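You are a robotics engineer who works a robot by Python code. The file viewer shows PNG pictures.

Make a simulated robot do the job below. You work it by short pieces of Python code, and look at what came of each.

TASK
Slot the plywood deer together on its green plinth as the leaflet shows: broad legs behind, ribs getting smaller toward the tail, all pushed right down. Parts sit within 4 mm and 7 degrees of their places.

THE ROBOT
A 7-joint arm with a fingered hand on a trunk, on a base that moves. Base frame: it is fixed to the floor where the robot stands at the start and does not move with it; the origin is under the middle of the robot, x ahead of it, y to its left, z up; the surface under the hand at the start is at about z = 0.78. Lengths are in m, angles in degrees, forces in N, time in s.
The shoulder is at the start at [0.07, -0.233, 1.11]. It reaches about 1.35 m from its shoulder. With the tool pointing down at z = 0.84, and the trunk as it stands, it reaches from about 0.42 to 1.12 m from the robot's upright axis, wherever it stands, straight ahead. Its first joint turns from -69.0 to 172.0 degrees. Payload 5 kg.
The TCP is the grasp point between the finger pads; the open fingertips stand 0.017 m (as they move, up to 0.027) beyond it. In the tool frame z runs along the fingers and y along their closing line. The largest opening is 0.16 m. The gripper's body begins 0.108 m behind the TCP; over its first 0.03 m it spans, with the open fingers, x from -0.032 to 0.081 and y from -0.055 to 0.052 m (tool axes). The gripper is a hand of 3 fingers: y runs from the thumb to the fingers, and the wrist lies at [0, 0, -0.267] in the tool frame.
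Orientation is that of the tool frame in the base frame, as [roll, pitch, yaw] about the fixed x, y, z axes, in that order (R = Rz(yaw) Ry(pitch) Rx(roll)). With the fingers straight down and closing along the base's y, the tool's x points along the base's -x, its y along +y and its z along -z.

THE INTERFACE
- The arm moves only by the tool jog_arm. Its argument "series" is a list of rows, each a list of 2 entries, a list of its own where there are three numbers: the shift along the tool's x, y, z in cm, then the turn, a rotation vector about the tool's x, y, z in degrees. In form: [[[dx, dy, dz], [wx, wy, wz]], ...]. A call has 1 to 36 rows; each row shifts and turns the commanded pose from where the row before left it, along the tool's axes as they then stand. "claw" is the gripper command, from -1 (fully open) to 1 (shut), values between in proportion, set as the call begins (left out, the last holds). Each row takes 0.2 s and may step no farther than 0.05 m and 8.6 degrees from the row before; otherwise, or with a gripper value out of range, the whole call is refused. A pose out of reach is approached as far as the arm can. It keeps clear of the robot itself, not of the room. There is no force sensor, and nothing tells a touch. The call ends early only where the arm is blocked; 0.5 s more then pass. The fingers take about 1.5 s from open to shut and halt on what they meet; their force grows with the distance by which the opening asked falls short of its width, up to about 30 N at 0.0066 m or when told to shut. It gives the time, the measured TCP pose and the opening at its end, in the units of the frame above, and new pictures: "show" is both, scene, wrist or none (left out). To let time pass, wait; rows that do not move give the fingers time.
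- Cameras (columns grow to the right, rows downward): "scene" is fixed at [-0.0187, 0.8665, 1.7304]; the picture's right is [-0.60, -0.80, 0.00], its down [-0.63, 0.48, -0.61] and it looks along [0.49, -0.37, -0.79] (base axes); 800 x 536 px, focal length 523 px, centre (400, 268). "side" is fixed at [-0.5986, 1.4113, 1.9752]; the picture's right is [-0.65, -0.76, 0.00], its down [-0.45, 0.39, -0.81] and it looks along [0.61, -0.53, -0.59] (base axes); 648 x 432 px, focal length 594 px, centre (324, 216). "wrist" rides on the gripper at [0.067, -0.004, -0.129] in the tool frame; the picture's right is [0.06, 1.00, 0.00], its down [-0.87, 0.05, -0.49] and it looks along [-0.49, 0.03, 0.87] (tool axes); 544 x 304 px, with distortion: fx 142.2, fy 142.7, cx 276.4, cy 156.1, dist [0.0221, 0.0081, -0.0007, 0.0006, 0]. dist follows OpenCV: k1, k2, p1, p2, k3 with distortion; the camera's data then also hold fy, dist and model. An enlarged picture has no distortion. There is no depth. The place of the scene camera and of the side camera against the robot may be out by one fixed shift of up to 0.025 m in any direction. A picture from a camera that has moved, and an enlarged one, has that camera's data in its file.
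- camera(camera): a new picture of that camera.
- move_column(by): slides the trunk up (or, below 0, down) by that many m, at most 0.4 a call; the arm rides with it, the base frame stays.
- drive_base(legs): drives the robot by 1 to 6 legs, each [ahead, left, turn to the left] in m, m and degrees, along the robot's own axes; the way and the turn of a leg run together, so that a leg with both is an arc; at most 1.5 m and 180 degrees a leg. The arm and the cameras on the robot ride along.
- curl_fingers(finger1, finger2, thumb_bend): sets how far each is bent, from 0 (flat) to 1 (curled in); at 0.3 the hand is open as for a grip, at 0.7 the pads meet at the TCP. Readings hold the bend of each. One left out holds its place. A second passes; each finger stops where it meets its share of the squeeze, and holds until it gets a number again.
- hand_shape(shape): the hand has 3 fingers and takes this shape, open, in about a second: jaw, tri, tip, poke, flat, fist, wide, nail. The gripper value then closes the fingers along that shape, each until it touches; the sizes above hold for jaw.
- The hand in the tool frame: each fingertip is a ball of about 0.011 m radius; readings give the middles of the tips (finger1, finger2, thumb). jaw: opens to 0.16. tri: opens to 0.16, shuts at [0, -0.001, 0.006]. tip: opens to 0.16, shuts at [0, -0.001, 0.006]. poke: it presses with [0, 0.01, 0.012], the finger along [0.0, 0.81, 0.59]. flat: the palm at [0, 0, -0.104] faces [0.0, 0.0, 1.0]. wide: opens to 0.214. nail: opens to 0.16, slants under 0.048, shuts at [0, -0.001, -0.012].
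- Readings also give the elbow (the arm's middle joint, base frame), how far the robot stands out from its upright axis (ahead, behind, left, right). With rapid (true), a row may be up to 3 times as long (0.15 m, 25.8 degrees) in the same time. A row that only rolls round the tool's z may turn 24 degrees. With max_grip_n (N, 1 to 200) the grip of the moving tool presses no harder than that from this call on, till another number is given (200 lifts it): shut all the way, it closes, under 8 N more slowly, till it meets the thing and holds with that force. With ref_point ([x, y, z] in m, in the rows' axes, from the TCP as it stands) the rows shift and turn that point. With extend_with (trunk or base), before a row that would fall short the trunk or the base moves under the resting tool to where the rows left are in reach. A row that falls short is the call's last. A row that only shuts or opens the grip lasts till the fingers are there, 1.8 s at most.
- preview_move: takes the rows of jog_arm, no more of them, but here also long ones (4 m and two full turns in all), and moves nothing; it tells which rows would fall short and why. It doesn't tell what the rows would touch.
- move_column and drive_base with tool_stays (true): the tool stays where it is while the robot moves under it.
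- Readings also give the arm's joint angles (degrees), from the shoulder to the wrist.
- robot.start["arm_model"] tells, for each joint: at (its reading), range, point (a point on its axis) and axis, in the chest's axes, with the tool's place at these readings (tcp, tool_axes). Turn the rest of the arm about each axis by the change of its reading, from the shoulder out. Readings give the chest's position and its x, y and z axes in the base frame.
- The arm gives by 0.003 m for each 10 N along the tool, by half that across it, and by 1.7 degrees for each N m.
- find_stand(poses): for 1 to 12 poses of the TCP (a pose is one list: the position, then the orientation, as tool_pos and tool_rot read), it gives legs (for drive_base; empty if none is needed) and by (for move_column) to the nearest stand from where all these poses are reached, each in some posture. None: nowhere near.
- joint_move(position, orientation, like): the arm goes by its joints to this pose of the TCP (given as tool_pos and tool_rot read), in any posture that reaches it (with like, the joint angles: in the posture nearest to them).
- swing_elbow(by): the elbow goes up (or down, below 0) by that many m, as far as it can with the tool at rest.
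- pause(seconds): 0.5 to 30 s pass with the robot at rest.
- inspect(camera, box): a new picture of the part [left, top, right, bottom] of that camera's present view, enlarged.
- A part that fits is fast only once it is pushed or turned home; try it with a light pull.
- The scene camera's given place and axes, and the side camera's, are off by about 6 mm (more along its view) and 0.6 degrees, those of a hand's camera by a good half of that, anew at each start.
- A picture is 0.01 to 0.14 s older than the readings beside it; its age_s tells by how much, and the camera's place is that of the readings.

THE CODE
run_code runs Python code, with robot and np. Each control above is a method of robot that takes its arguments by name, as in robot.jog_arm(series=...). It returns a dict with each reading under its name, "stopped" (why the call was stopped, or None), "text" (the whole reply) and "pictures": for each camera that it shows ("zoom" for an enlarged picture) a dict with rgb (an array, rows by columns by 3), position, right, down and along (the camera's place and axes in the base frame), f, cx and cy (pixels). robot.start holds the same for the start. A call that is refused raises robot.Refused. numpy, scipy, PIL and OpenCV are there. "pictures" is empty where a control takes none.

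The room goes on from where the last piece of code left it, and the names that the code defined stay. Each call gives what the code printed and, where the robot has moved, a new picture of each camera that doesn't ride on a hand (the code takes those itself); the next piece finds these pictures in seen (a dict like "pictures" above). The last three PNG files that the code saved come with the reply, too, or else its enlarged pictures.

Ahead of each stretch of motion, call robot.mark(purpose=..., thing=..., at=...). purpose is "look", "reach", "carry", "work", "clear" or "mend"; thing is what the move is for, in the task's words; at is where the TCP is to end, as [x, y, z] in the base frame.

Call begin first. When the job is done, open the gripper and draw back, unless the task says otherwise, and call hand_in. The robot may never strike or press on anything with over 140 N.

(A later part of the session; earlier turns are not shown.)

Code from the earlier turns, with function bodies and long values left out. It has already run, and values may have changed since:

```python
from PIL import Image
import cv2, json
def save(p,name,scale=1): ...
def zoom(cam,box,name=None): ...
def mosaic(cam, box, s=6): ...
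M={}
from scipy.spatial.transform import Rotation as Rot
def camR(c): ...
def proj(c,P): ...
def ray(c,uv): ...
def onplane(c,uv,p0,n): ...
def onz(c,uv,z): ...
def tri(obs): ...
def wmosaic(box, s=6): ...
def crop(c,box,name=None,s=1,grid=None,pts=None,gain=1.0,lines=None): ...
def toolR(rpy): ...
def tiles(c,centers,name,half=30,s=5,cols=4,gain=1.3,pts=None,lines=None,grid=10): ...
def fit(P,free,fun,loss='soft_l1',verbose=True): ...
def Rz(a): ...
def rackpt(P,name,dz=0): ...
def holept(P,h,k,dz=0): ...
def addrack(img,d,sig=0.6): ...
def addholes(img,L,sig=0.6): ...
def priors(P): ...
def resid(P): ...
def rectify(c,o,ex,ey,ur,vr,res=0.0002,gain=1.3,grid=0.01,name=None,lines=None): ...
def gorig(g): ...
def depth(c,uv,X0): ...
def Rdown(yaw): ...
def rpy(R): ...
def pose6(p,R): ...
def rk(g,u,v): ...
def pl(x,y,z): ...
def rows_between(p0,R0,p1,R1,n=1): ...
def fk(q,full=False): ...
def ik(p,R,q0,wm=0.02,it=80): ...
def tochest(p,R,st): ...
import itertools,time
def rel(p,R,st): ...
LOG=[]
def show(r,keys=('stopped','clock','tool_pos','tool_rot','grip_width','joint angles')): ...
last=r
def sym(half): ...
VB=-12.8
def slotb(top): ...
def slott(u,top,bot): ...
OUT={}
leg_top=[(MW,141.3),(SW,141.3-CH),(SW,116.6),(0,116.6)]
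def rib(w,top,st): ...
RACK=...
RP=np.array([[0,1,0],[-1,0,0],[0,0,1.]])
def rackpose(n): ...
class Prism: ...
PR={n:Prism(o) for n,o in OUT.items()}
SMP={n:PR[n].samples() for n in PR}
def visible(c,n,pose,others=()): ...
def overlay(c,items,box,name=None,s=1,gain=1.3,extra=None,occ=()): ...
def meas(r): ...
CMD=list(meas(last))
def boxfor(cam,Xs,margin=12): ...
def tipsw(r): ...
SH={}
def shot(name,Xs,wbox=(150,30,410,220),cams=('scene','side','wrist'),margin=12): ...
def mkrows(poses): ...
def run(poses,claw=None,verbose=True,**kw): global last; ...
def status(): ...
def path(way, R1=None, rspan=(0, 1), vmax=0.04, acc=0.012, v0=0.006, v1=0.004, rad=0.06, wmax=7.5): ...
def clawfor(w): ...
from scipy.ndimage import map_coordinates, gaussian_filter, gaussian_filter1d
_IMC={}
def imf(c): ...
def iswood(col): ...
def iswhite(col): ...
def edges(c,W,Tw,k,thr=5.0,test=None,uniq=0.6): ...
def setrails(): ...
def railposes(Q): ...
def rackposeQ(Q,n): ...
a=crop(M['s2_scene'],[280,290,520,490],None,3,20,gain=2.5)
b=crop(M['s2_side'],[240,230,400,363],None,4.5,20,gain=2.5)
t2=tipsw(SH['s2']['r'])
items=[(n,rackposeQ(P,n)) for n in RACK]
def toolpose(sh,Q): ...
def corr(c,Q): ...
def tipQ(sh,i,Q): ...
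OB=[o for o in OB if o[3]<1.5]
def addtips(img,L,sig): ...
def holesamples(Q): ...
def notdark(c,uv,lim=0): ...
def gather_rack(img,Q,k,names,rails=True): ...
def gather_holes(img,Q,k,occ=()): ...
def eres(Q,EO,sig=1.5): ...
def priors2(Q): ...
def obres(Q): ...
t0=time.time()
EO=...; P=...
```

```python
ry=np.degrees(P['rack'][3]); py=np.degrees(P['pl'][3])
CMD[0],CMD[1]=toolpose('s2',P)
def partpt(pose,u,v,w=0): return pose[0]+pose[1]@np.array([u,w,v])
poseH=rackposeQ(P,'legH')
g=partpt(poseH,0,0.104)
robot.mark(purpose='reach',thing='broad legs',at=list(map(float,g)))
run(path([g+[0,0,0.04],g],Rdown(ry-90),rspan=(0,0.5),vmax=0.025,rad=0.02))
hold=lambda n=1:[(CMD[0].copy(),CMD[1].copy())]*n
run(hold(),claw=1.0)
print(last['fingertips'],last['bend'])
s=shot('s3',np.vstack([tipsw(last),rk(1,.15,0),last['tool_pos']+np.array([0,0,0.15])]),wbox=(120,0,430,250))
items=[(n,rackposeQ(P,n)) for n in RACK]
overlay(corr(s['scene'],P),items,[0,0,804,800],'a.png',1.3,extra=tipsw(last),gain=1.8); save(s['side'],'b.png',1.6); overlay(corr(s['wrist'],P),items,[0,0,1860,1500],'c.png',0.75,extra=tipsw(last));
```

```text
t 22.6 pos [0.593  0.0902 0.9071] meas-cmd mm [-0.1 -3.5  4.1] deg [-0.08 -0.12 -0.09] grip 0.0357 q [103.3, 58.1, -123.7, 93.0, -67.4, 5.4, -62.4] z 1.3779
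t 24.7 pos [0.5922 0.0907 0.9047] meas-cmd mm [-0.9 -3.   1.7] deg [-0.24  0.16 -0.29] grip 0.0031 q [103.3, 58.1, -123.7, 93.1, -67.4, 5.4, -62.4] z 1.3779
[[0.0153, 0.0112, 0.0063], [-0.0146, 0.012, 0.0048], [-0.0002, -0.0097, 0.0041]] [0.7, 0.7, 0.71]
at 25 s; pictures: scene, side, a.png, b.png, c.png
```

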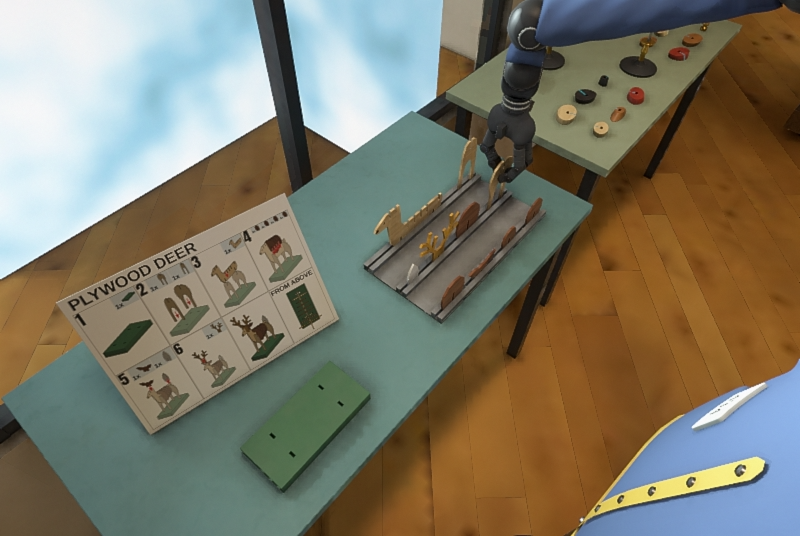

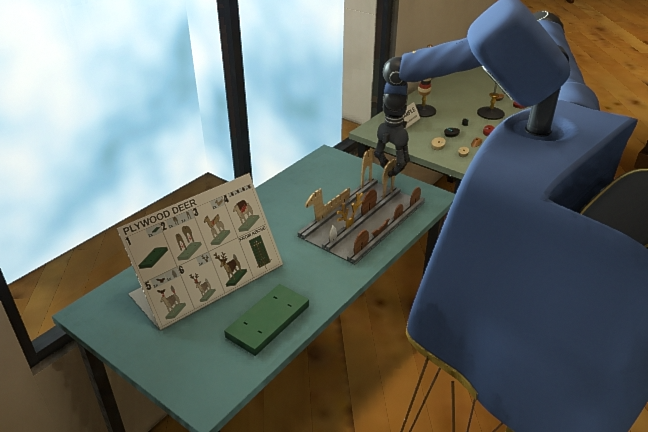

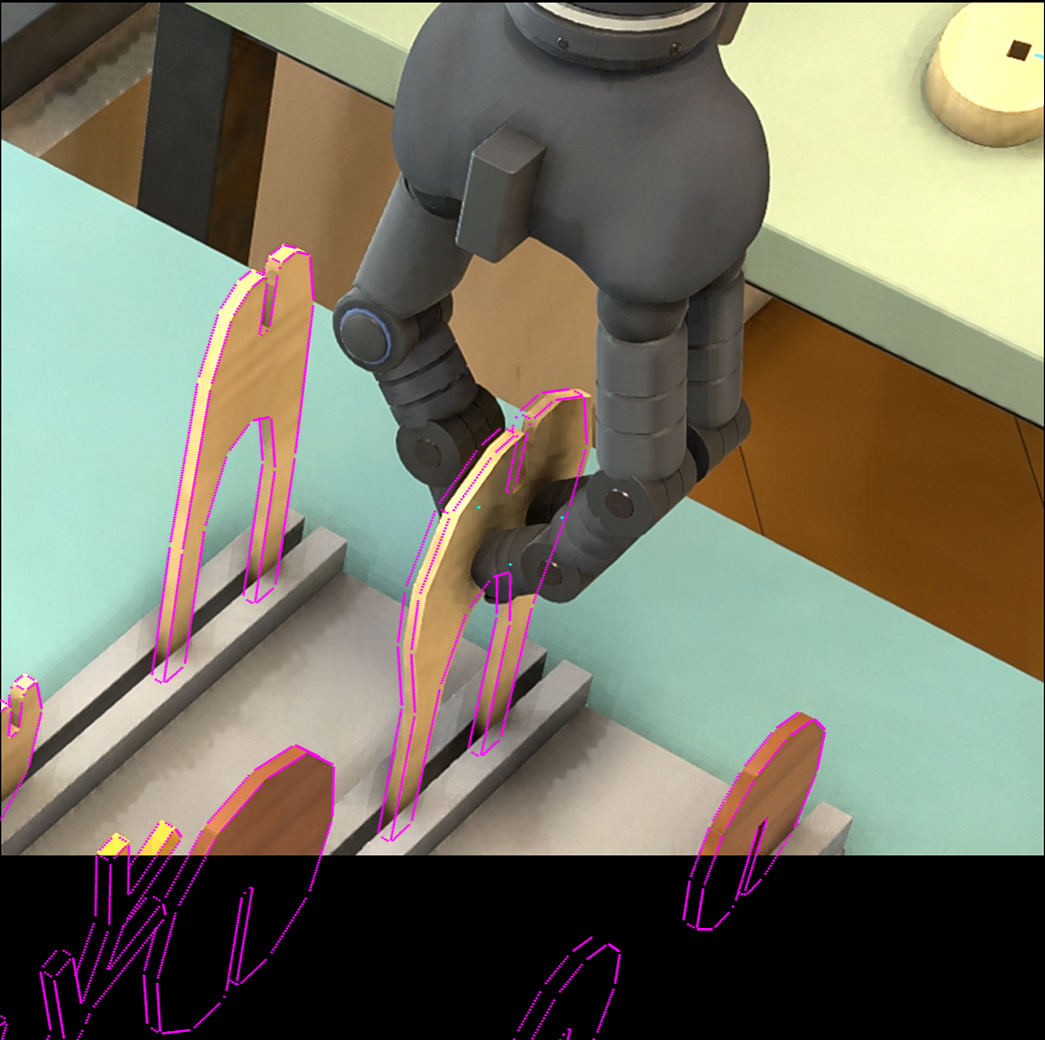

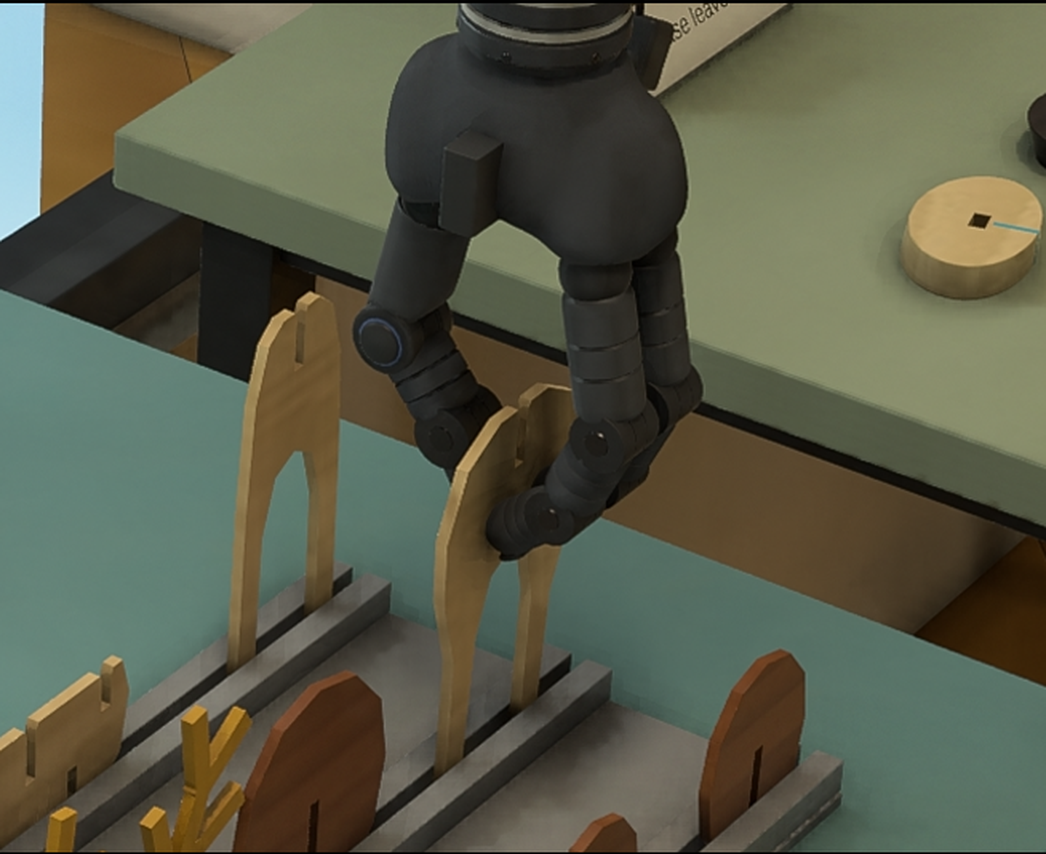

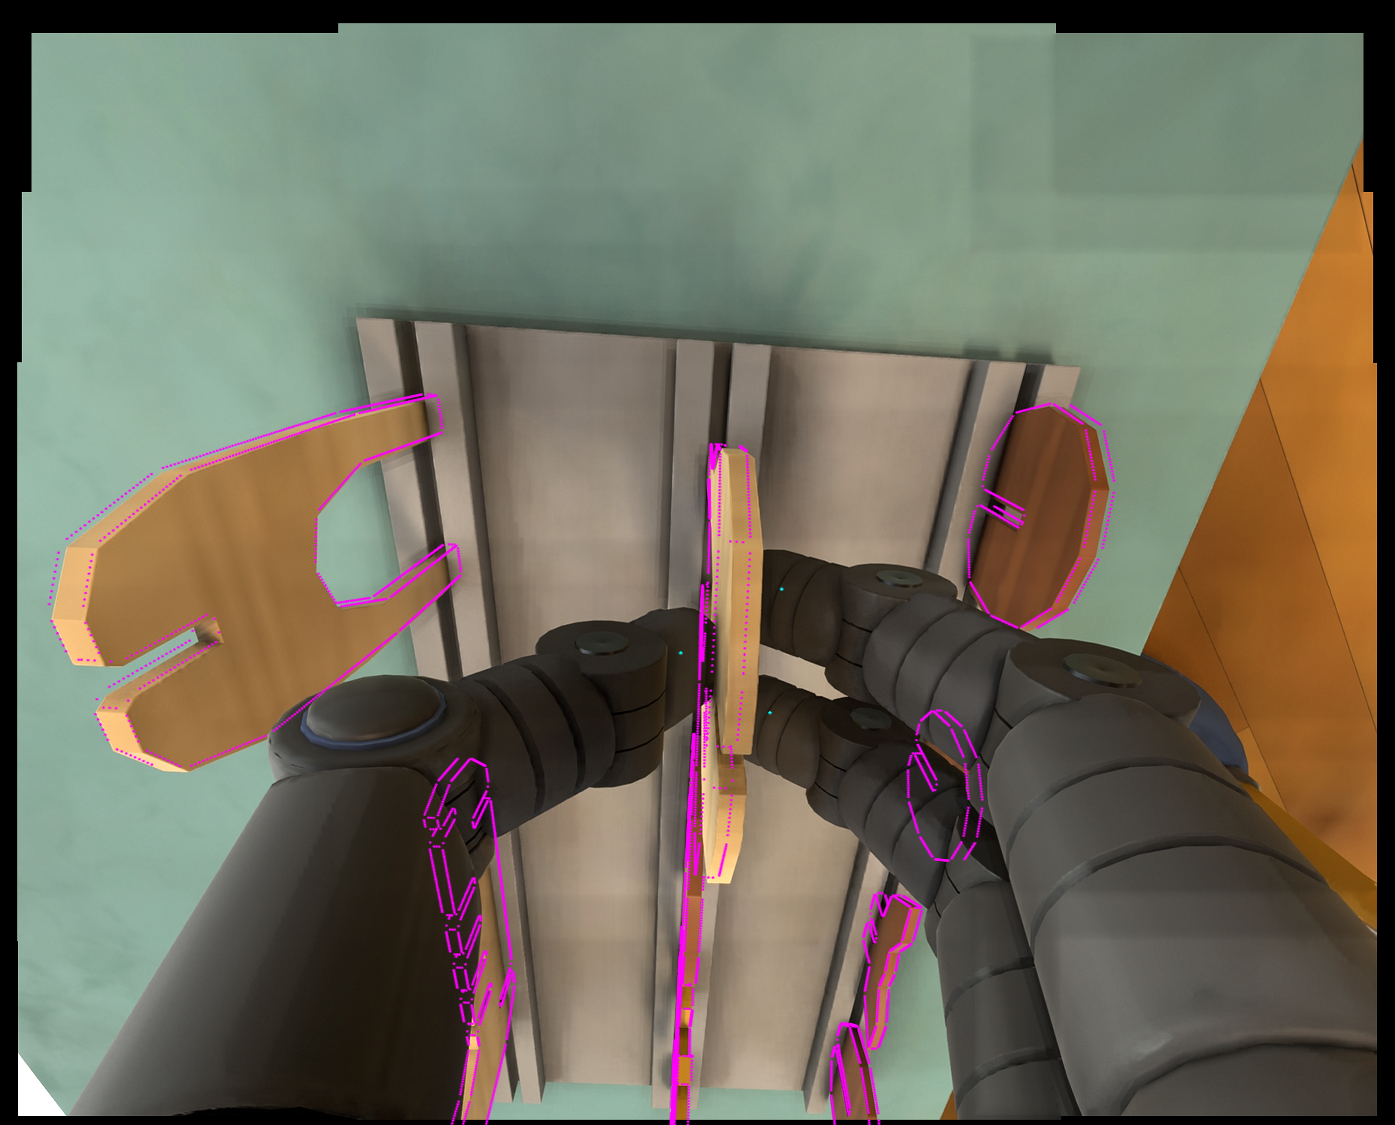

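```python
def tag(name):
    for cam in ('scene','side','wrist'):
        if name+'_'+cam in M: M[name+'_'+cam]['shot']=name
    P.setdefault('e_'+name,np.zeros(6))
def locate_rack(sh,names,ks=(16,8,3)):
    global P
    tag(sh)
    for k in ks:
        E=gather_rack(sh+'_wrist',P,k,names)
        P=fit(P,['e_'+sh],lambda Q:np.r_[eres(Q,E,max(1,k/4)),Q['e_'+sh]/np.array([.002]*3+[.004]*3)],loss='cauchy',verbose=False)
    r=eres(P,E,1); print(sh,'n',len(r),'med',np.median(np.abs(r)).round(2),'e mm/deg',np.round(P['e_'+sh][:3]*1000,2),np.round(np.degrees(P['e_'+sh][3:]),2))
    return toolpose(sh,P)
pt,Rt=locate_rack('s3',[n for n in RACK if n!='legH'])
print('true-cmd',np.round((pt-CMD[0])*1000,1),np.round(Rot.from_matrix(Rt@CMD[1].T).as_rotvec(degrees=True),2))
def fkw(r):
    p,R=fk(r['joint angles']); A=np.array(r['chest axes']).T; return np.array(r['chest position'])+A@p,A@R
for sh in ('s0','s1','s2','s3'):
    r=SH[sh]['r']; print(sh,'true',toolpose(sh,P)[0],'read',r['tool_pos'],'fk',fkw(r)[0],'cmd',SH[sh].get('cmd',[None])[0],r['chest position'],r['robot x, y, heading'])
print(LOG[1][2]['tool_pos'],fkw(LOG[1][2])[0],LOG[1][2]['chest position'],LOG[1][2]['chest axes'],last['chest axes'])
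print(robot.preview_move(series=[[[0,0,0],[0,0,0]]])['text'],tipsw(last))
```

```text
s3 n 3400 med 0.36 e mm/deg [ 0.03 -0.95  0.74] [-0.19  0.14 -0.  ]
true-cmd [-0.9 -4.   2.5] [-0.43  0.3  -0.3 ]
s0 true [0.7215 0.1079 1.122 ] read [0.7207, 0.1083, 1.1226] fk [0.7157 0.1102 1.1256] cmd None [0.006, -0.0014, 1.1104] [-0.0015, 0.0027, -0.1]
s1 true [0.7191 0.0998 1.1212] read [0.7195, 0.0992, 1.1201] fk [0.7169 0.1012 1.1259] cmd [0.7195 0.0992 1.1201] [-0.1964, 0.5529, 1.3794] [-0.2055, 0.5574, 5.0]
s2 true [0.5894 0.1008 0.9777] read [0.5892, 0.1013, 0.9786] fk [0.5853 0.1005 0.9853] cmd [0.5886 0.0971 0.9783] [-0.1986, 0.5513, 1.3795] [-0.2054, 0.5574, 5.0]
s3 true [0.5922 0.0897 0.9054] read [0.5922, 0.0907, 0.9047] fk [0.589  0.0938 0.9113] cmd [0.5931 0.0937 0.903 ] [-0.1988, 0.5524, 1.3779] [-0.2054, 0.5574, 5.0]
[0.593, 0.0902, 0.9071] [0.5896 0.0929 0.9112] [-0.1987, 0.5522, 1.3779] [[0.9963, 0.0864, -0.0043], [-0.0864, 0.9962, 0.0057], [0.0048, -0.0053, 1.0]] [[0.9963, 0.0864, -0.0042], [-0.0864, 0.9962, 0.0055], [0.0047, -0.0052, 1.0]]
every row is in reach
fingertips at the last pose, as now bent (base frame): [[0.583, 0.075, 0.9], [0.577, 0.104, 0.901], [0.601, 0.094, 0.902]] [[0.5842 0.0735 0.8985]
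 [0.5776 0.1026 0.8999]
 [0.6017 0.0928 0.9006]]
at 25 s; pictures: scene, side
```

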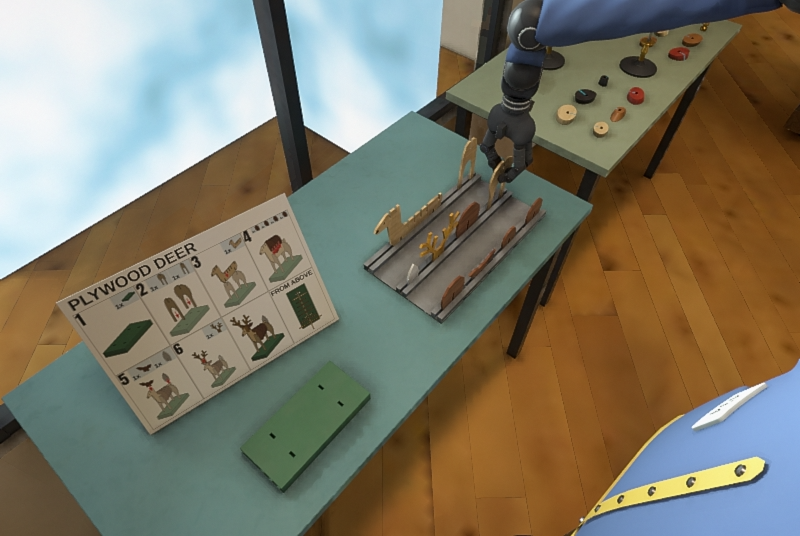

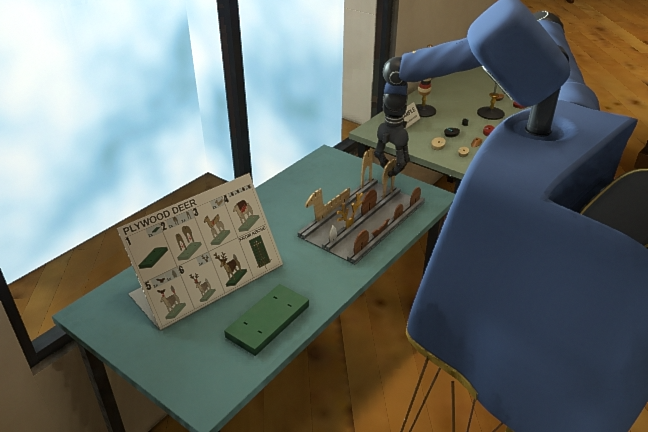

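```python
CMD[0]=CMD[0]+np.array([-0.0015,-0.002,0.0028])
def pl(x,y,z,Q=None):
    Q=Q or P; return Q['pl'][:3]+Rz(Q['pl'][3])@np.array([x,y,z])
# part in tool frame (from the rack pose and true tool pose)
def relpose(A,B): return (B[0]-A[0])@A[1],A[1].T@B[1]
def compose(A,B): return A[0]+A[1]@B[0],A[1]@B[1]
def inv(A): return -A[1].T@A[0],A[1].T
G=relpose((pt,Rdown(ry-90)),poseH); print(G)
Rp=Rz(P['pl'][3])
goalH=(pl(0,-0.062,-0.020-VB/1000),Rp)      # seated pose
hov=compose((goalH[0]+[0,0,0.030],goalH[1]),inv(G)); print(hov[0],rpy(hov[1]))
top=1.055
way=[np.r_[CMD[0][:2],top],np.r_[0.48,0.45,top],np.r_[hov[0][:2],1.01],hov[0]]
ps=path(way,hov[1],rspan=(0.15,0.85),rad=[0.04,0.12,0.05],v0=0.004,acc=0.008)
print(len(ps),robot.preview_move(series=mkrows(ps))['text'])
robot.mark(purpose='carry',thing='broad legs',at=list(map(float,compose(goalH,inv(G))[0])))
run(ps)
def deershot(name,extra=None,wbox=(150,40,410,230),hi=0.2):
    Xs=[pl(x,y,z) for x in (-.056,.056) for y in (-.115,.115) for z in (-0.026,0)]+[pl(0,y,hi) for y in (-.1,.15)]+[np.array(last['tool_pos'])+[0,0,0.05]]
    s=shot(name,np.array(Xs),wbox=wbox,margin=8); tag(name); return s
s=deershot('h1')
cur=compose(meas(last),G)
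overlay(corr(s['scene'],P),[('legH',cur)],[0,0,s['scene']['rgb'].shape[1],s['scene']['rgb'].shape[0]],'a.png',1); save(s['side'],'b.png',1.4); save(s['wrist'],'c.png',0.9)
```

```text
(array([-0.0037, -0.0017,  0.1065]), array([[ 1.,  0.,  0.],
       [ 0., -1.,  0.],
       [ 0.,  0., -1.]]))
[0.4051 0.7122 0.9373] [180.       0.      12.7054]
26 every row is in reach
fingertips at the last pose, as now bent (base frame): [[0.422, 0.704, 0.931], [0.392, 0.697, 0.932], [0.402, 0.721, 0.933]]
t 30.8 pos [0.4029 0.7135 0.9381] meas-cmd mm [-2.2  1.3  0.8] deg [ 0.31 -0.03  0.09] grip 0.0028 q [102.6, 8.6, -115.4, 110.0, -63.7, 3.6, -88.3] z 1.3808
at 31 s; pictures: scene, side, a.png, b.png, c.png
```

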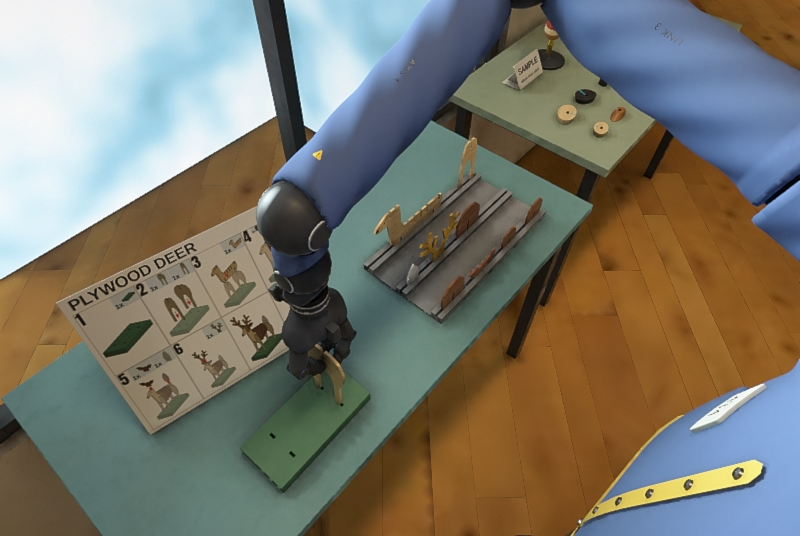

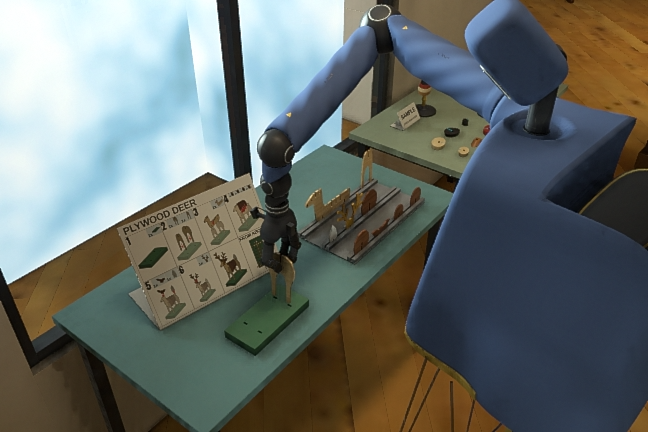

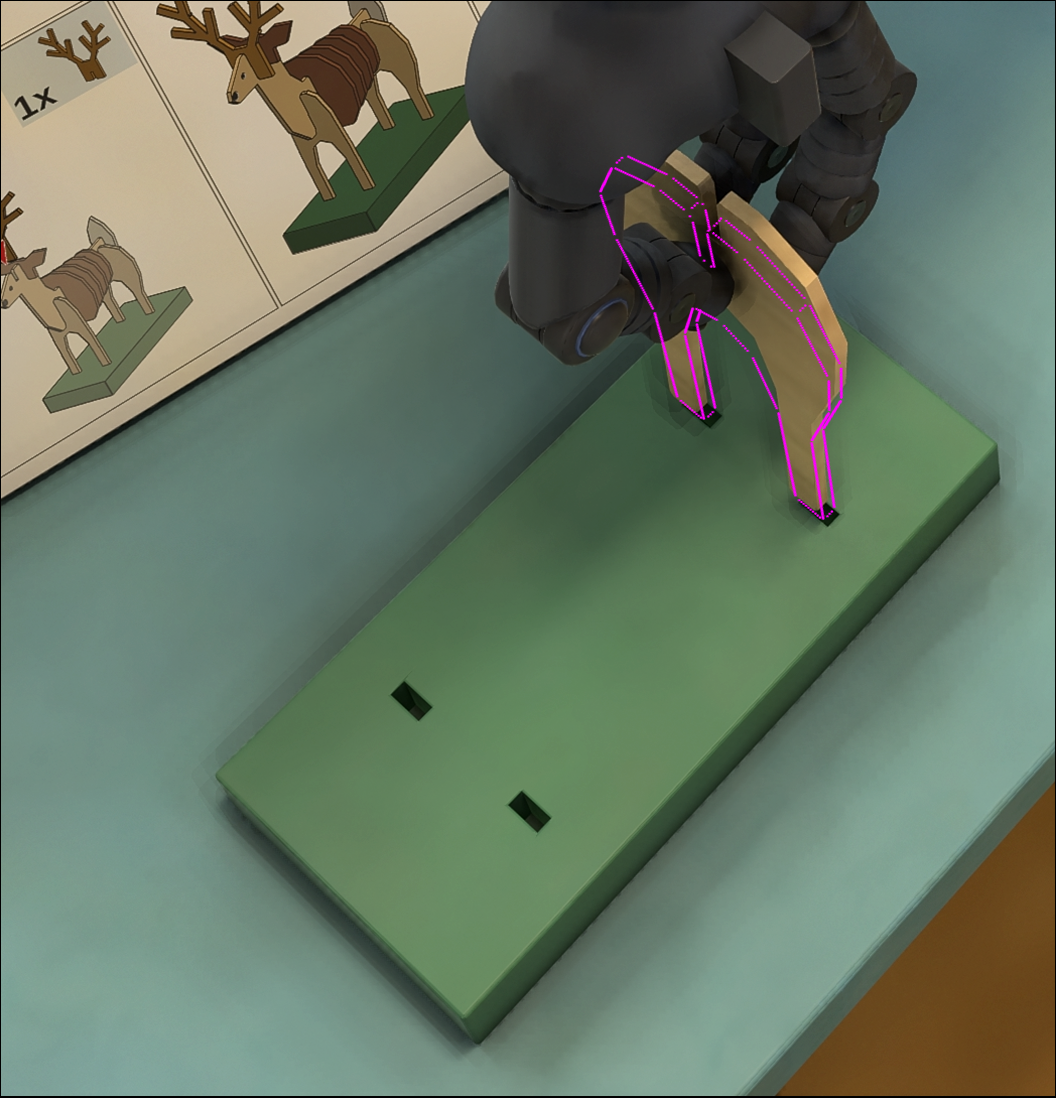

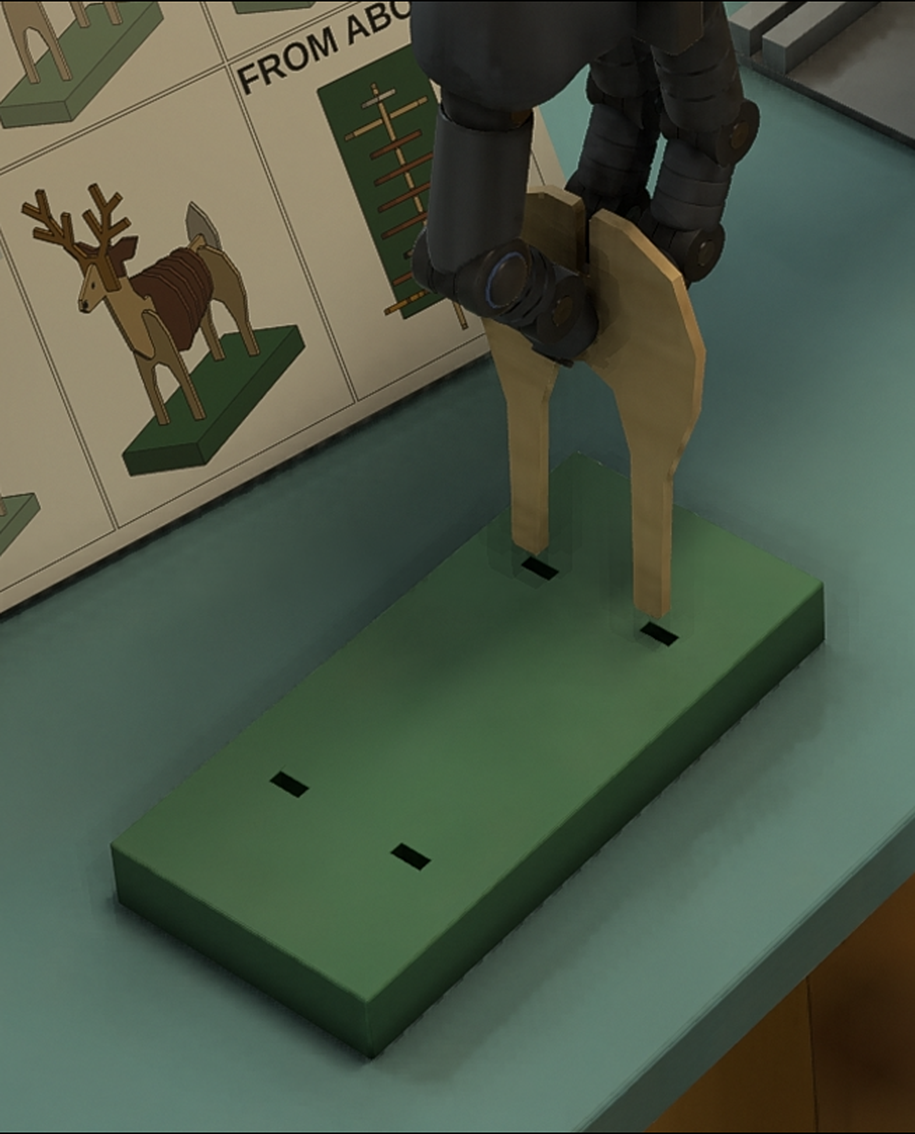

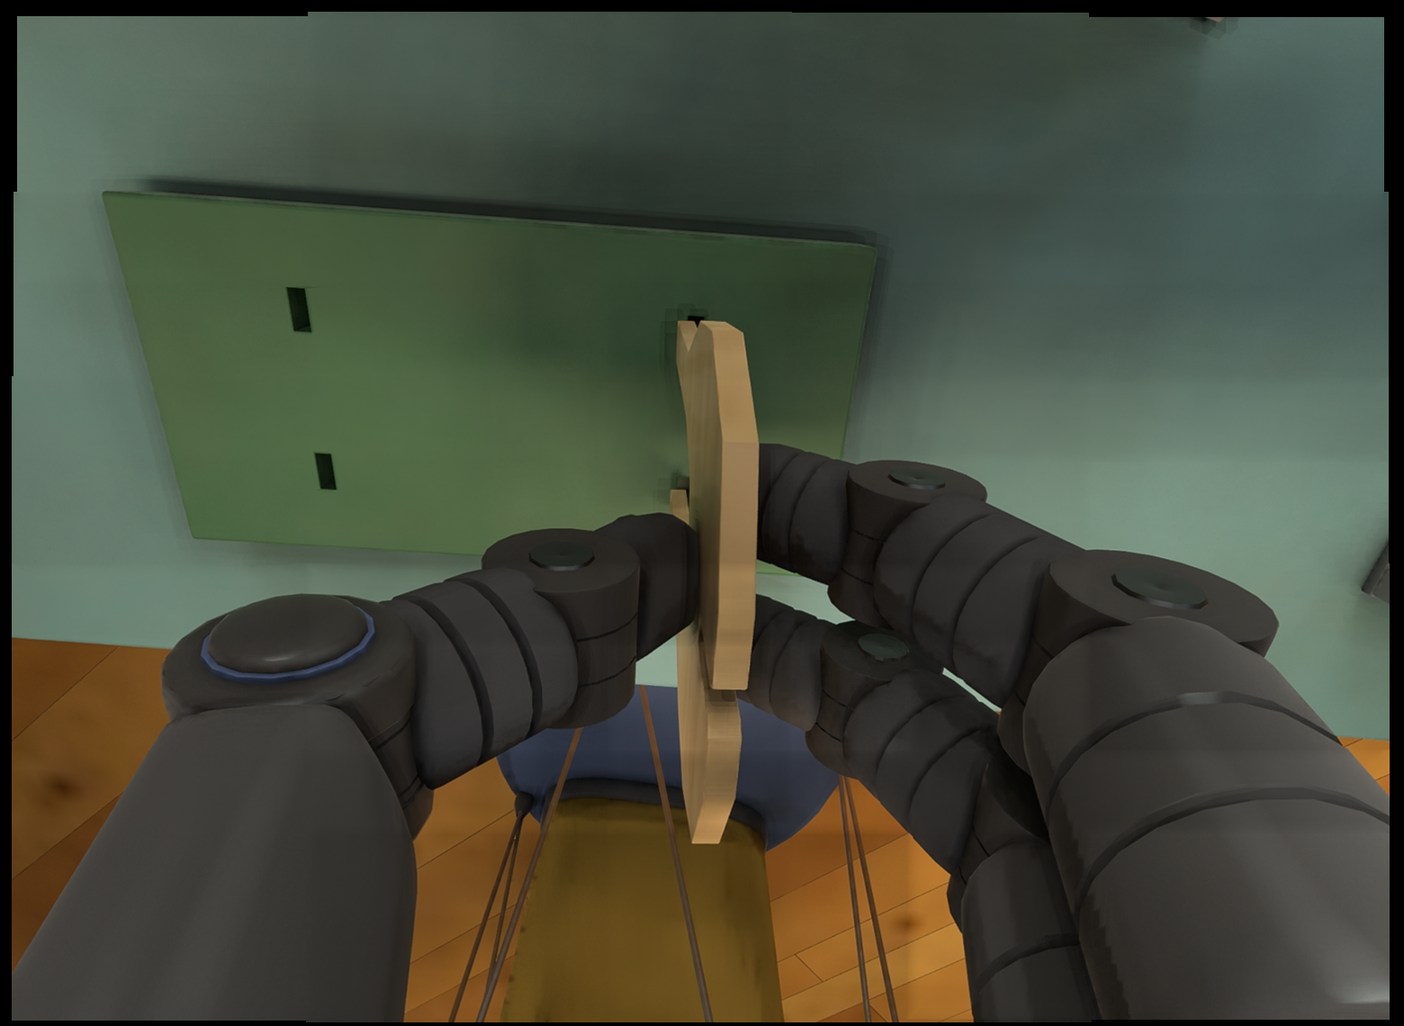

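```python
c1,c2=corr(M['s3_scene'],P),corr(M['s3_side'],P); T3=toolpose('s3',P)
for nm,a,b in [('f2 dist',(549,572),(552,518)),('f2 mid',(619,501),(598,441)),('th dist',(426,455),(440,437)),('th mid',(366,335),(381,339)),('f2 base',(640,310),(597,275)),('th base',(440,195),(428,208)),('bump',(502,262),(471,237))]:
    X,e=tri([(c1,np.array(a)/1.3),(c2,np.array(b)/1.6)]); print(nm,np.round((X-T3[0])@T3[1]*1000,1),e)
c1,c2=corr(M['s2_scene'],P),corr(M['s2_side'],P); T3=toolpose('s2',P)
for nm,a,b in [('f2 dist',(474.5,433.5),(374,303)),('f2 mid',(523,363),(399,244)),('th dist',(304.5,305),(257.5,237.5)),('th mid',(266,207),(227,171))]:
    X,e=tri([(c1,np.array(a)),(c2,np.array(b))]); print(nm,np.round((X-T3[0])@T3[1]*1000,1),e)
cw=corr(M['s3_wrist'],P); T3=toolpose('s3',P)
for nm,uv,x in [('f1 dist',(898,579),.0275),('f1 mid',(1102,669),.029),('th dist',(603,642),.014),('th mid',(376,705),.018)]:
    X=onplane(cw,np.array(uv)/0.75,T3[0]+T3[1][:,0]*x,T3[1][:,0])[0]; print(nm,np.round((X-T3[0])@T3[1]*1000,1))
print((cw['position']-T3[0])@T3[1])
a=crop(M['h1_side'],[345,370,500,470],None,8,None,gain=1.8); Image.fromarray(a).save('a.png')
a=crop(M['h1_scene'],[650,370,860,540],None,6,None,gain=1.8); Image.fromarray(a).save('b.png')
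```

```text
f2 dist [-26.4  31.  -10.6] [array([ 1.9, -0.4]), array([-1.2,  0.3])]
f2 mid [-28.   48.4 -49.6] [array([ 1.1, -0.3]), array([-0.7,  0.2])]
th dist [-19.7 -21.  -22. ] [array([ 0.5, -0.1]), array([-0.3,  0.1])]
th mid [-18.6 -48.8 -52.1] [array([ 0.3, -0. ]), array([-0.2,  0. ])]
f2 base [ -19.5   37.7 -108.2] [array([ 1.6, -0.5]), array([-1. ,  0.4])]
th base [ -15.4  -34.  -108.8] [array([-0.1,  0. ]), array([ 0., -0.])]
bump [ -51.3    7.4 -127.5] [array([-2.8,  0.7]), array([ 1.8, -0.5])]
f2 dist [-24.9  45.9 -13.4] [array([-0.3,  0.1]), array([ 0.2, -0.1])]
f2 mid [-31.7  61.3 -58.6] [array([ 1.4, -0.5]), array([-0.9,  0.3])]
th dist [-11.2 -40.4 -18.6] [array([-0.2,  0. ]), array([ 0.2, -0. ])]
th mid [-17.3 -59.8 -56.9] [array([ 0.6, -0.1]), array([-0.4,  0.1])]
f1 dist [ 27.5  26.9 -20.2]
f1 mid [ 29.   42.5 -55.3]
th dist [ 14.  -22.8 -23.6]
th mid [ 18.  -46.8 -55.5]
[ 0.0606 -0.0076 -0.1254]
at 31 s; pictures: a.png, b.png
```

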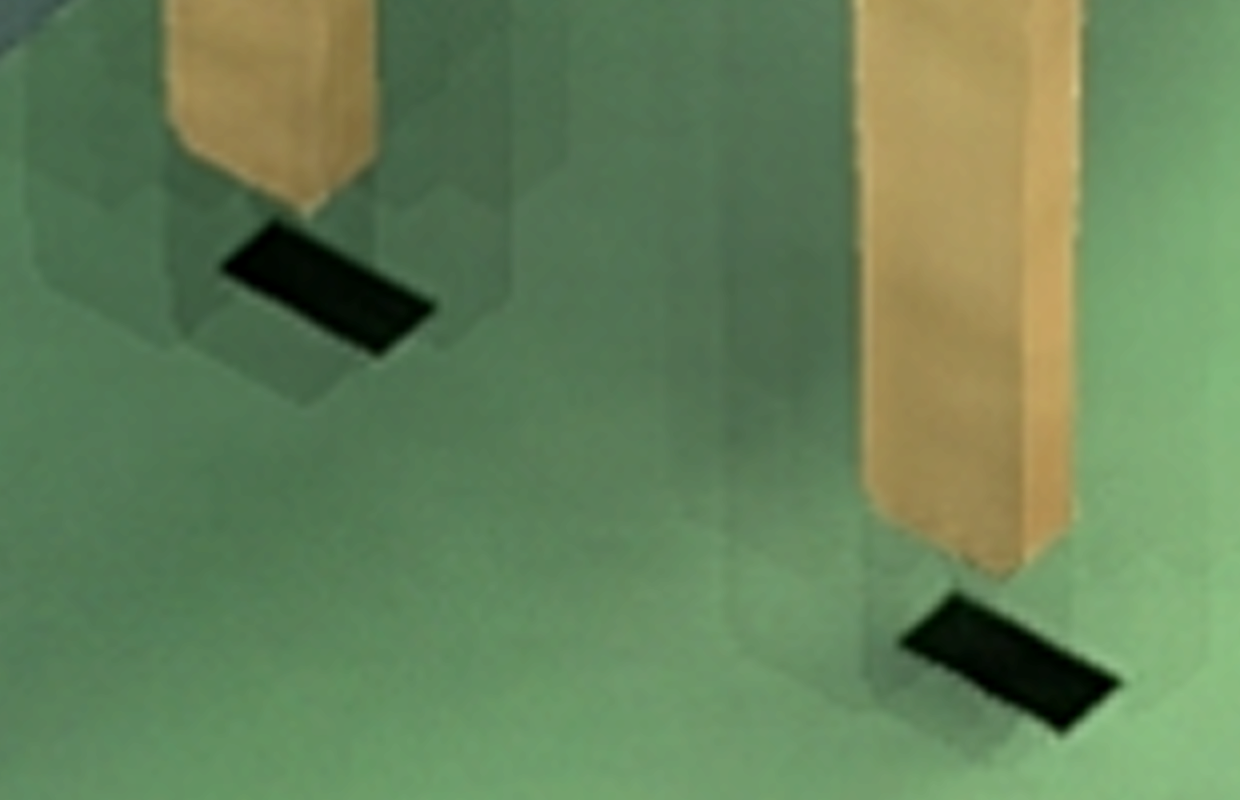

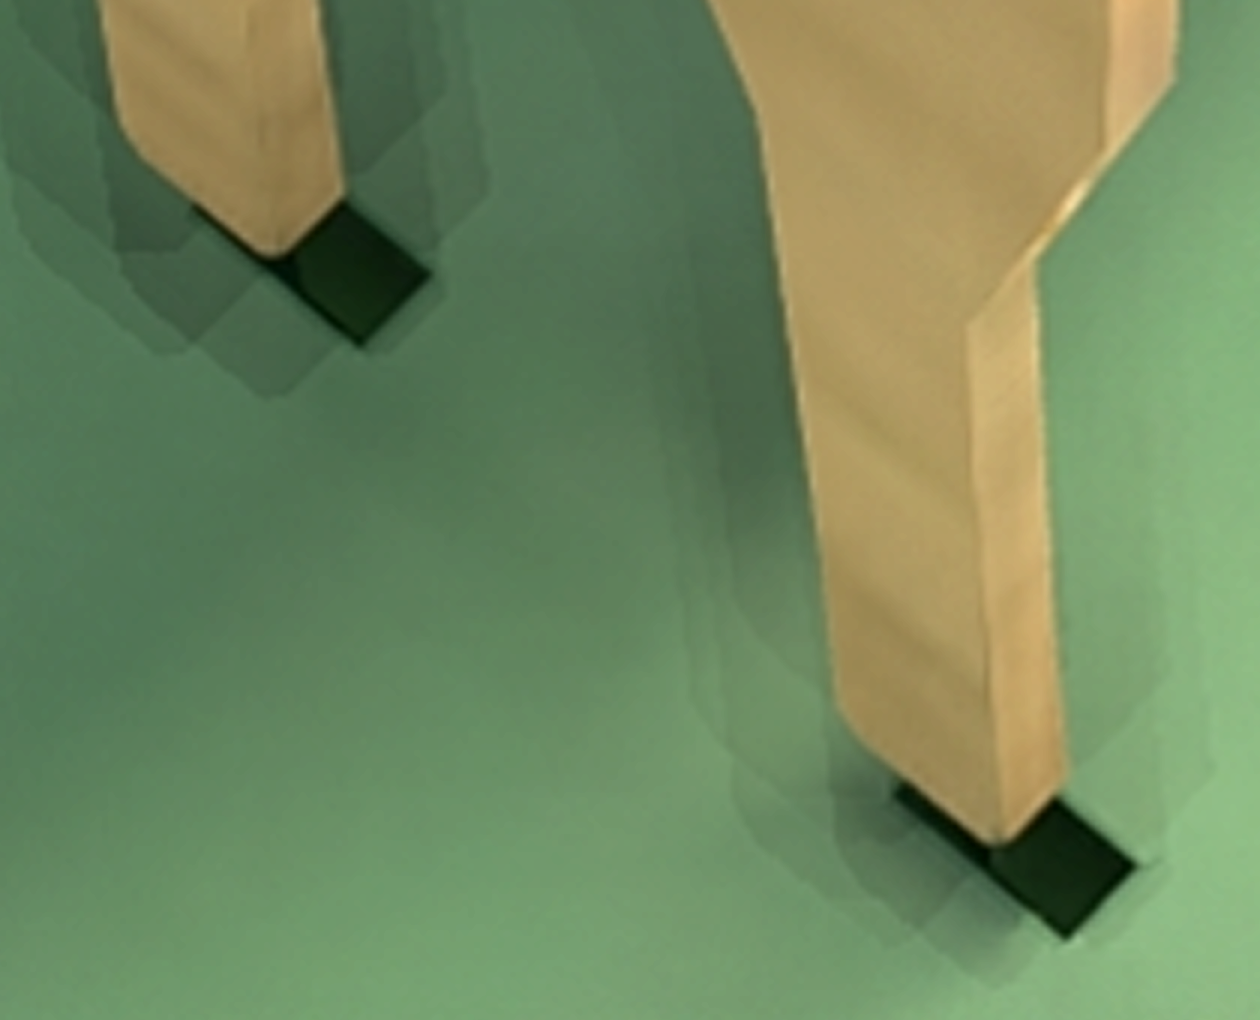

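```python
def setpart(n,poly):
    OUT[n]=np.array(poly,float); PR[n]=Prism(OUT[n]); SMP[n]=PR[n].samples()
leg_in=[(0,80.9),(12,75),(19.6,48),(20.0,VB+2.5),(21.3,VB),(30.7,VB),(32,VB+2.5)]
setpart('legF',sym(leg_in+[(31.3,46),(27.6,112),(20.6,135),(12,141.3)]+leg_top))
setpart('legH',sym(leg_in+[(33,46),(43.7,80),(45.9,104.4),(36,130.6),(16.3,141.3)]+leg_top))
def handcaps(tips):
    caps=[]; tips=np.array(tips,float)
    for i in (0,1):
        t=tips[i]; f=np.clip((t[1]-0.0115)/0.0167,-0.3,4); x=t[0]
        d=np.array([x,0.030+0.016*f,-0.013-0.002*f]); m=np.array([np.sign(x)*.015,0.047+0.014*f,-0.053-0.003*f]); b=np.array([np.sign(x)*.015,0.038,-0.108])
        caps+=[(t,d,0.0105),(d,d,0.014),(d,m,0.012),(m,m,0.0155),(m,b,0.0135)]
    t=tips[2]; f=np.clip((-t[1]-0.0105)/0.019,-0.3,4)
    d=np.array([0,-0.022-0.018*f,-0.0225+0.003*f]); m=np.array([0,-0.048-0.012*f,-0.054-0.002*f]); b=np.array([0,-0.034,-0.108])
    caps+=[(t,d,0.0118),(d,d,0.0165),(d,m,0.014),(m,m,0.02),(m,b,0.017)]
    caps+=[(np.array([0,-0.022,-0.135]),np.array([0,0.022,-0.135]),0.036),(np.array([0,0,-0.15]),np.array([0,0,-0.3]),0.036),(np.array([-.04,0.003,-0.12]),np.array([-.04,0.003,-0.14]),0.014)]
    return caps
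CAMCAP=(np.array([0.03,-.004,-0.14]),np.array([0.072,-.004,-0.14]),0.02)
def handblocks(c,W,tool,tips,pad=0.002):
    X=(W-tool[0])@tool[1]; C=(c['position']-tool[0])@tool[1]; out=np.zeros(len(X),bool)
    d=C-X; L=np.linalg.norm(d,axis=1); d/=L[:,None]
    for a,b,r in handcaps(tips)+([] if c['cam']=='wrist' else [CAMCAP]):
        for f in np.linspace(0,1,max(1,int(np.linalg.norm(b-a)/0.004)+1)):
            q=a+(b-a)*f; t=np.clip(np.sum((q-X)*d,1),0.003,L); out|=np.linalg.norm(X+t[:,None]*d-q,axis=1)<r+pad
    return out
def dpose(pose,d,ref):  # d: world shift and rotation about ref (part frame)
    c=pose[0]+pose[1]@ref; dR=Rot.from_rotvec(d[3:]).as_matrix(); return c+d[:3]+dR@(pose[0]-c),dR@pose[1]
def plsamples(Q):
    X=[];Tn=[]; hx,hy=0.0547,0.1147
    for sg in (1,-1):
        for y in np.arange(-.108,.109,.004): X.append([sg*hx,y,-.0004]); Tn.append([0,1,0])
        for x in np.arange(-.048,.049,.004): X.append([x,sg*hy,-.0004]); Tn.append([1,0,0])
    R=Rz(Q['pl'][3]); return np.array(X)@R.T+Q['pl'][:3],np.array(Tn)@R.T
def blocked(c,W,its):
    o=np.zeros(len(W),bool)
    for m,(p2,R2) in its: o|=PR[m].blocks((W-p2)@R2,(c['position']-p2)@R2)
    return o
def inplinth(c,W,Q):
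    return W[:,2]<Q['pl'][2]+0.001
PLACED={}
def fitshot(sh,poses,free,ks=(20,10,5,3),cams=('scene','side','wrist'),prior=(0.004,0.05),plfree=True,verbose=True,keep=True,vmin=None):
    # poses: dict name->pose of all parts near the plinth; free: names whose pose is fitted
    global P
    Q=dict(P); poses=dict(poses); base=dict(poses); r=SH[sh]['r']; pl0=P['pl'].copy()
    refs={n:np.r_[PR[n].poly.mean(0)[0],0,PR[n].poly.mean(0)[1]] for n in poses}
    for n in free: Q['x_'+n]=np.zeros(6)
    getp=lambda Q,n:dpose(base[n],Q['x_'+n],refs[n]) if n in free else base[n]
    for k in ks:
        E=[]; its=[(n,getp(Q,n)) for n in poses]; tool=toolpose(sh,Q)
        for cam in cams:
            img=sh+'_'+cam; c=corr(M[img],Q); kk=k*(1.6 if cam=='wrist' else 0.7 if cam=='side' and k>4 else 1)
            for i,(n,pose) in enumerate(its):
                if n not in free and cam!='wrist': continue
                ok,sil=visible(c,n,pose,[it for j,it in enumerate(its) if j!=i]); X,Tn=SMP[n][:2]; W=X@pose[1].T+pose[0]
                if k>5: ok&=sil
                if vmin is not None and n in vmin: ok&=X[:,2]>vmin[n]
                ok&=~inplinth(c,W,Q); ok[ok]&=~handblocks(c,W[ok],tool,r['fingertips'])
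                if not ok.any(): continue
                o,q,nn,w=edges(c,W[ok],Tn[ok]@pose[1].T,kk,test=iswhite if n=='tail' else iswood,thr=4)
                w=w*np.where(sil[ok],1,0.6)
                if o.any(): E.append((img,(lambda Q,X=X[ok][o],n=n:X@getp(Q,n)[1].T+getp(Q,n)[0]),q[o],nn[o],w[o]))
            for fs,ww,th in ((holesamples,1.5,4),(plsamples,0.25,3)):
                if fs is plsamples and cam!='wrist': continue
                W,Tn=fs(Q); o,q,nn,w=edges(c,W,Tn,min(kk,8) if cam=='wrist' else min(kk,3),thr=th)
                for dd in ([0,0,0],[.0012,0,0],[-.0012,0,0],[0,.0012,0],[0,-.0012,0]): o&=~blocked(c,W+dd,its)
                o&=~handblocks(c,W,tool,r['fingertips'])
                if o.any(): E.append((img,(lambda Q,o=o,fs=fs:fs(Q)[0][o]),q[o],nn[o],w[o]*ww))
        keys=['x_'+n for n in free]+(['e_'+sh] if 'wrist' in cams else [])+(['pl'] if plfree and k<=5 else [])
        def fun(Q):
            rr=[eres(Q,E,max(0.7,k/5)),Q['e_'+sh]/np.array([.001]*3+[.003]*3),(Q['pl']-pl0)/np.array([.001,.001,.00002,.005])]
            for n in free: rr.append(Q['x_'+n]/np.array([prior[0]]*3+[prior[1]]*3))
            return np.concatenate(rr)
        Q=fit(Q,keys,fun,loss='cauchy',verbose=False)
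    if verbose:
        for cam in cams:
            rr=eres(Q,[e for e in E if e[0]==sh+'_'+cam],1); print(cam,len(rr),'med %.2f p90 %.2f'%(np.median(np.abs(rr)),np.percentile(np.abs(rr),90)) if len(rr) else '',end='; ')
        print('e',np.round(Q['e_'+sh][:3]*1000,1),np.round(np.degrees(Q['e_'+sh][3:]),2),'plinth moved',np.round((Q['pl']-pl0)*[1000,1000,1000,57.3],2))
    out={n:getp(Q,n) for n in poses}
    if keep: P['e_'+sh]=Q['e_'+sh]; P['pl']=Q['pl']
    return out,Q
def err(pose,goal,ref):
    R=goal[1]; d=(pose[0]+pose[1]@ref-goal[0]-goal[1]@ref)@Rz(P['pl'][3]); w=Rot.from_matrix(pose[1]@R.T).as_rotvec(degrees=True)@Rz(P['pl'][3])
    return 'shift mm %s turn deg %s'%(np.round(d*1000,2),np.round(w,2))
def views(sh,poses,focus,half=0.06,name='a.png',px=640,Q=None,cams=('scene','side','wrist'),holes=True):
    ims=[]; Q=Q or P
    for cam in cams:
        c=corr(M[sh+'_'+cam],Q); uv=proj(c,focus)[0]; h=c['f']*half/np.linalg.norm(c['position']-focus)
        box=np.array([uv[0]-h,uv[1]-h,uv[0]+h,uv[1]+h]).astype(int); box[2:]=box[:2]+int(2*h)
        im=overlay(c,list(poses.items()),box,None,px/int(2*h),gain=1.5,extra=holesamples(Q)[0] if holes else None)
        ims.append(cv2.resize(im,(px,px)))
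    Image.fromarray(np.hstack(ims)).save(name)
foot=np.array([0,0,VB/1000])
init=dpose(cur,np.r_[0,0,0,Rp[:,0]*np.radians(3)],np.array([0,0,0.0]))
t0=time.time()
o2,Q2=fitshot('h1',{'legH':init},['legH'],cams=('scene','side'),keep=False); print(err(o2['legH'],goalH,foot))
o,Q=fitshot('h1',o2,['legH'],ks=(10,5,3,2)); print(err(o['legH'],goalH,foot),time.time()-t0)
views('h1',o,pl(0,-.062,0.06),0.085,'a.png'); views('h1',o,pl(0,-.062,0.005),0.04,'b.png')
```

```text
scene 612 med 0.20 p90 0.61; side 708 med 0.18 p90 0.54; e [0. 0. 0.] [0. 0. 0.] plinth moved [-0.01  0.01  0.   -0.  ]
shift mm [ 0.55  2.97 33.1 ] turn deg [3.1  0.04 0.81]
scene 612 med 0.21 p90 0.61; side 713 med 0.19 p90 0.56; wrist 721 med 0.21 p90 0.55; e [-0.1 -0.9  0.6] [ 0.01  0.04 -0.12] plinth moved [-0.01  0.02  0.01 -0.01]
shift mm [ 0.67  2.87 32.98] turn deg [3.06 0.   0.85] 6.464941024780273
at 31 s; pictures: a.png, b.png
```

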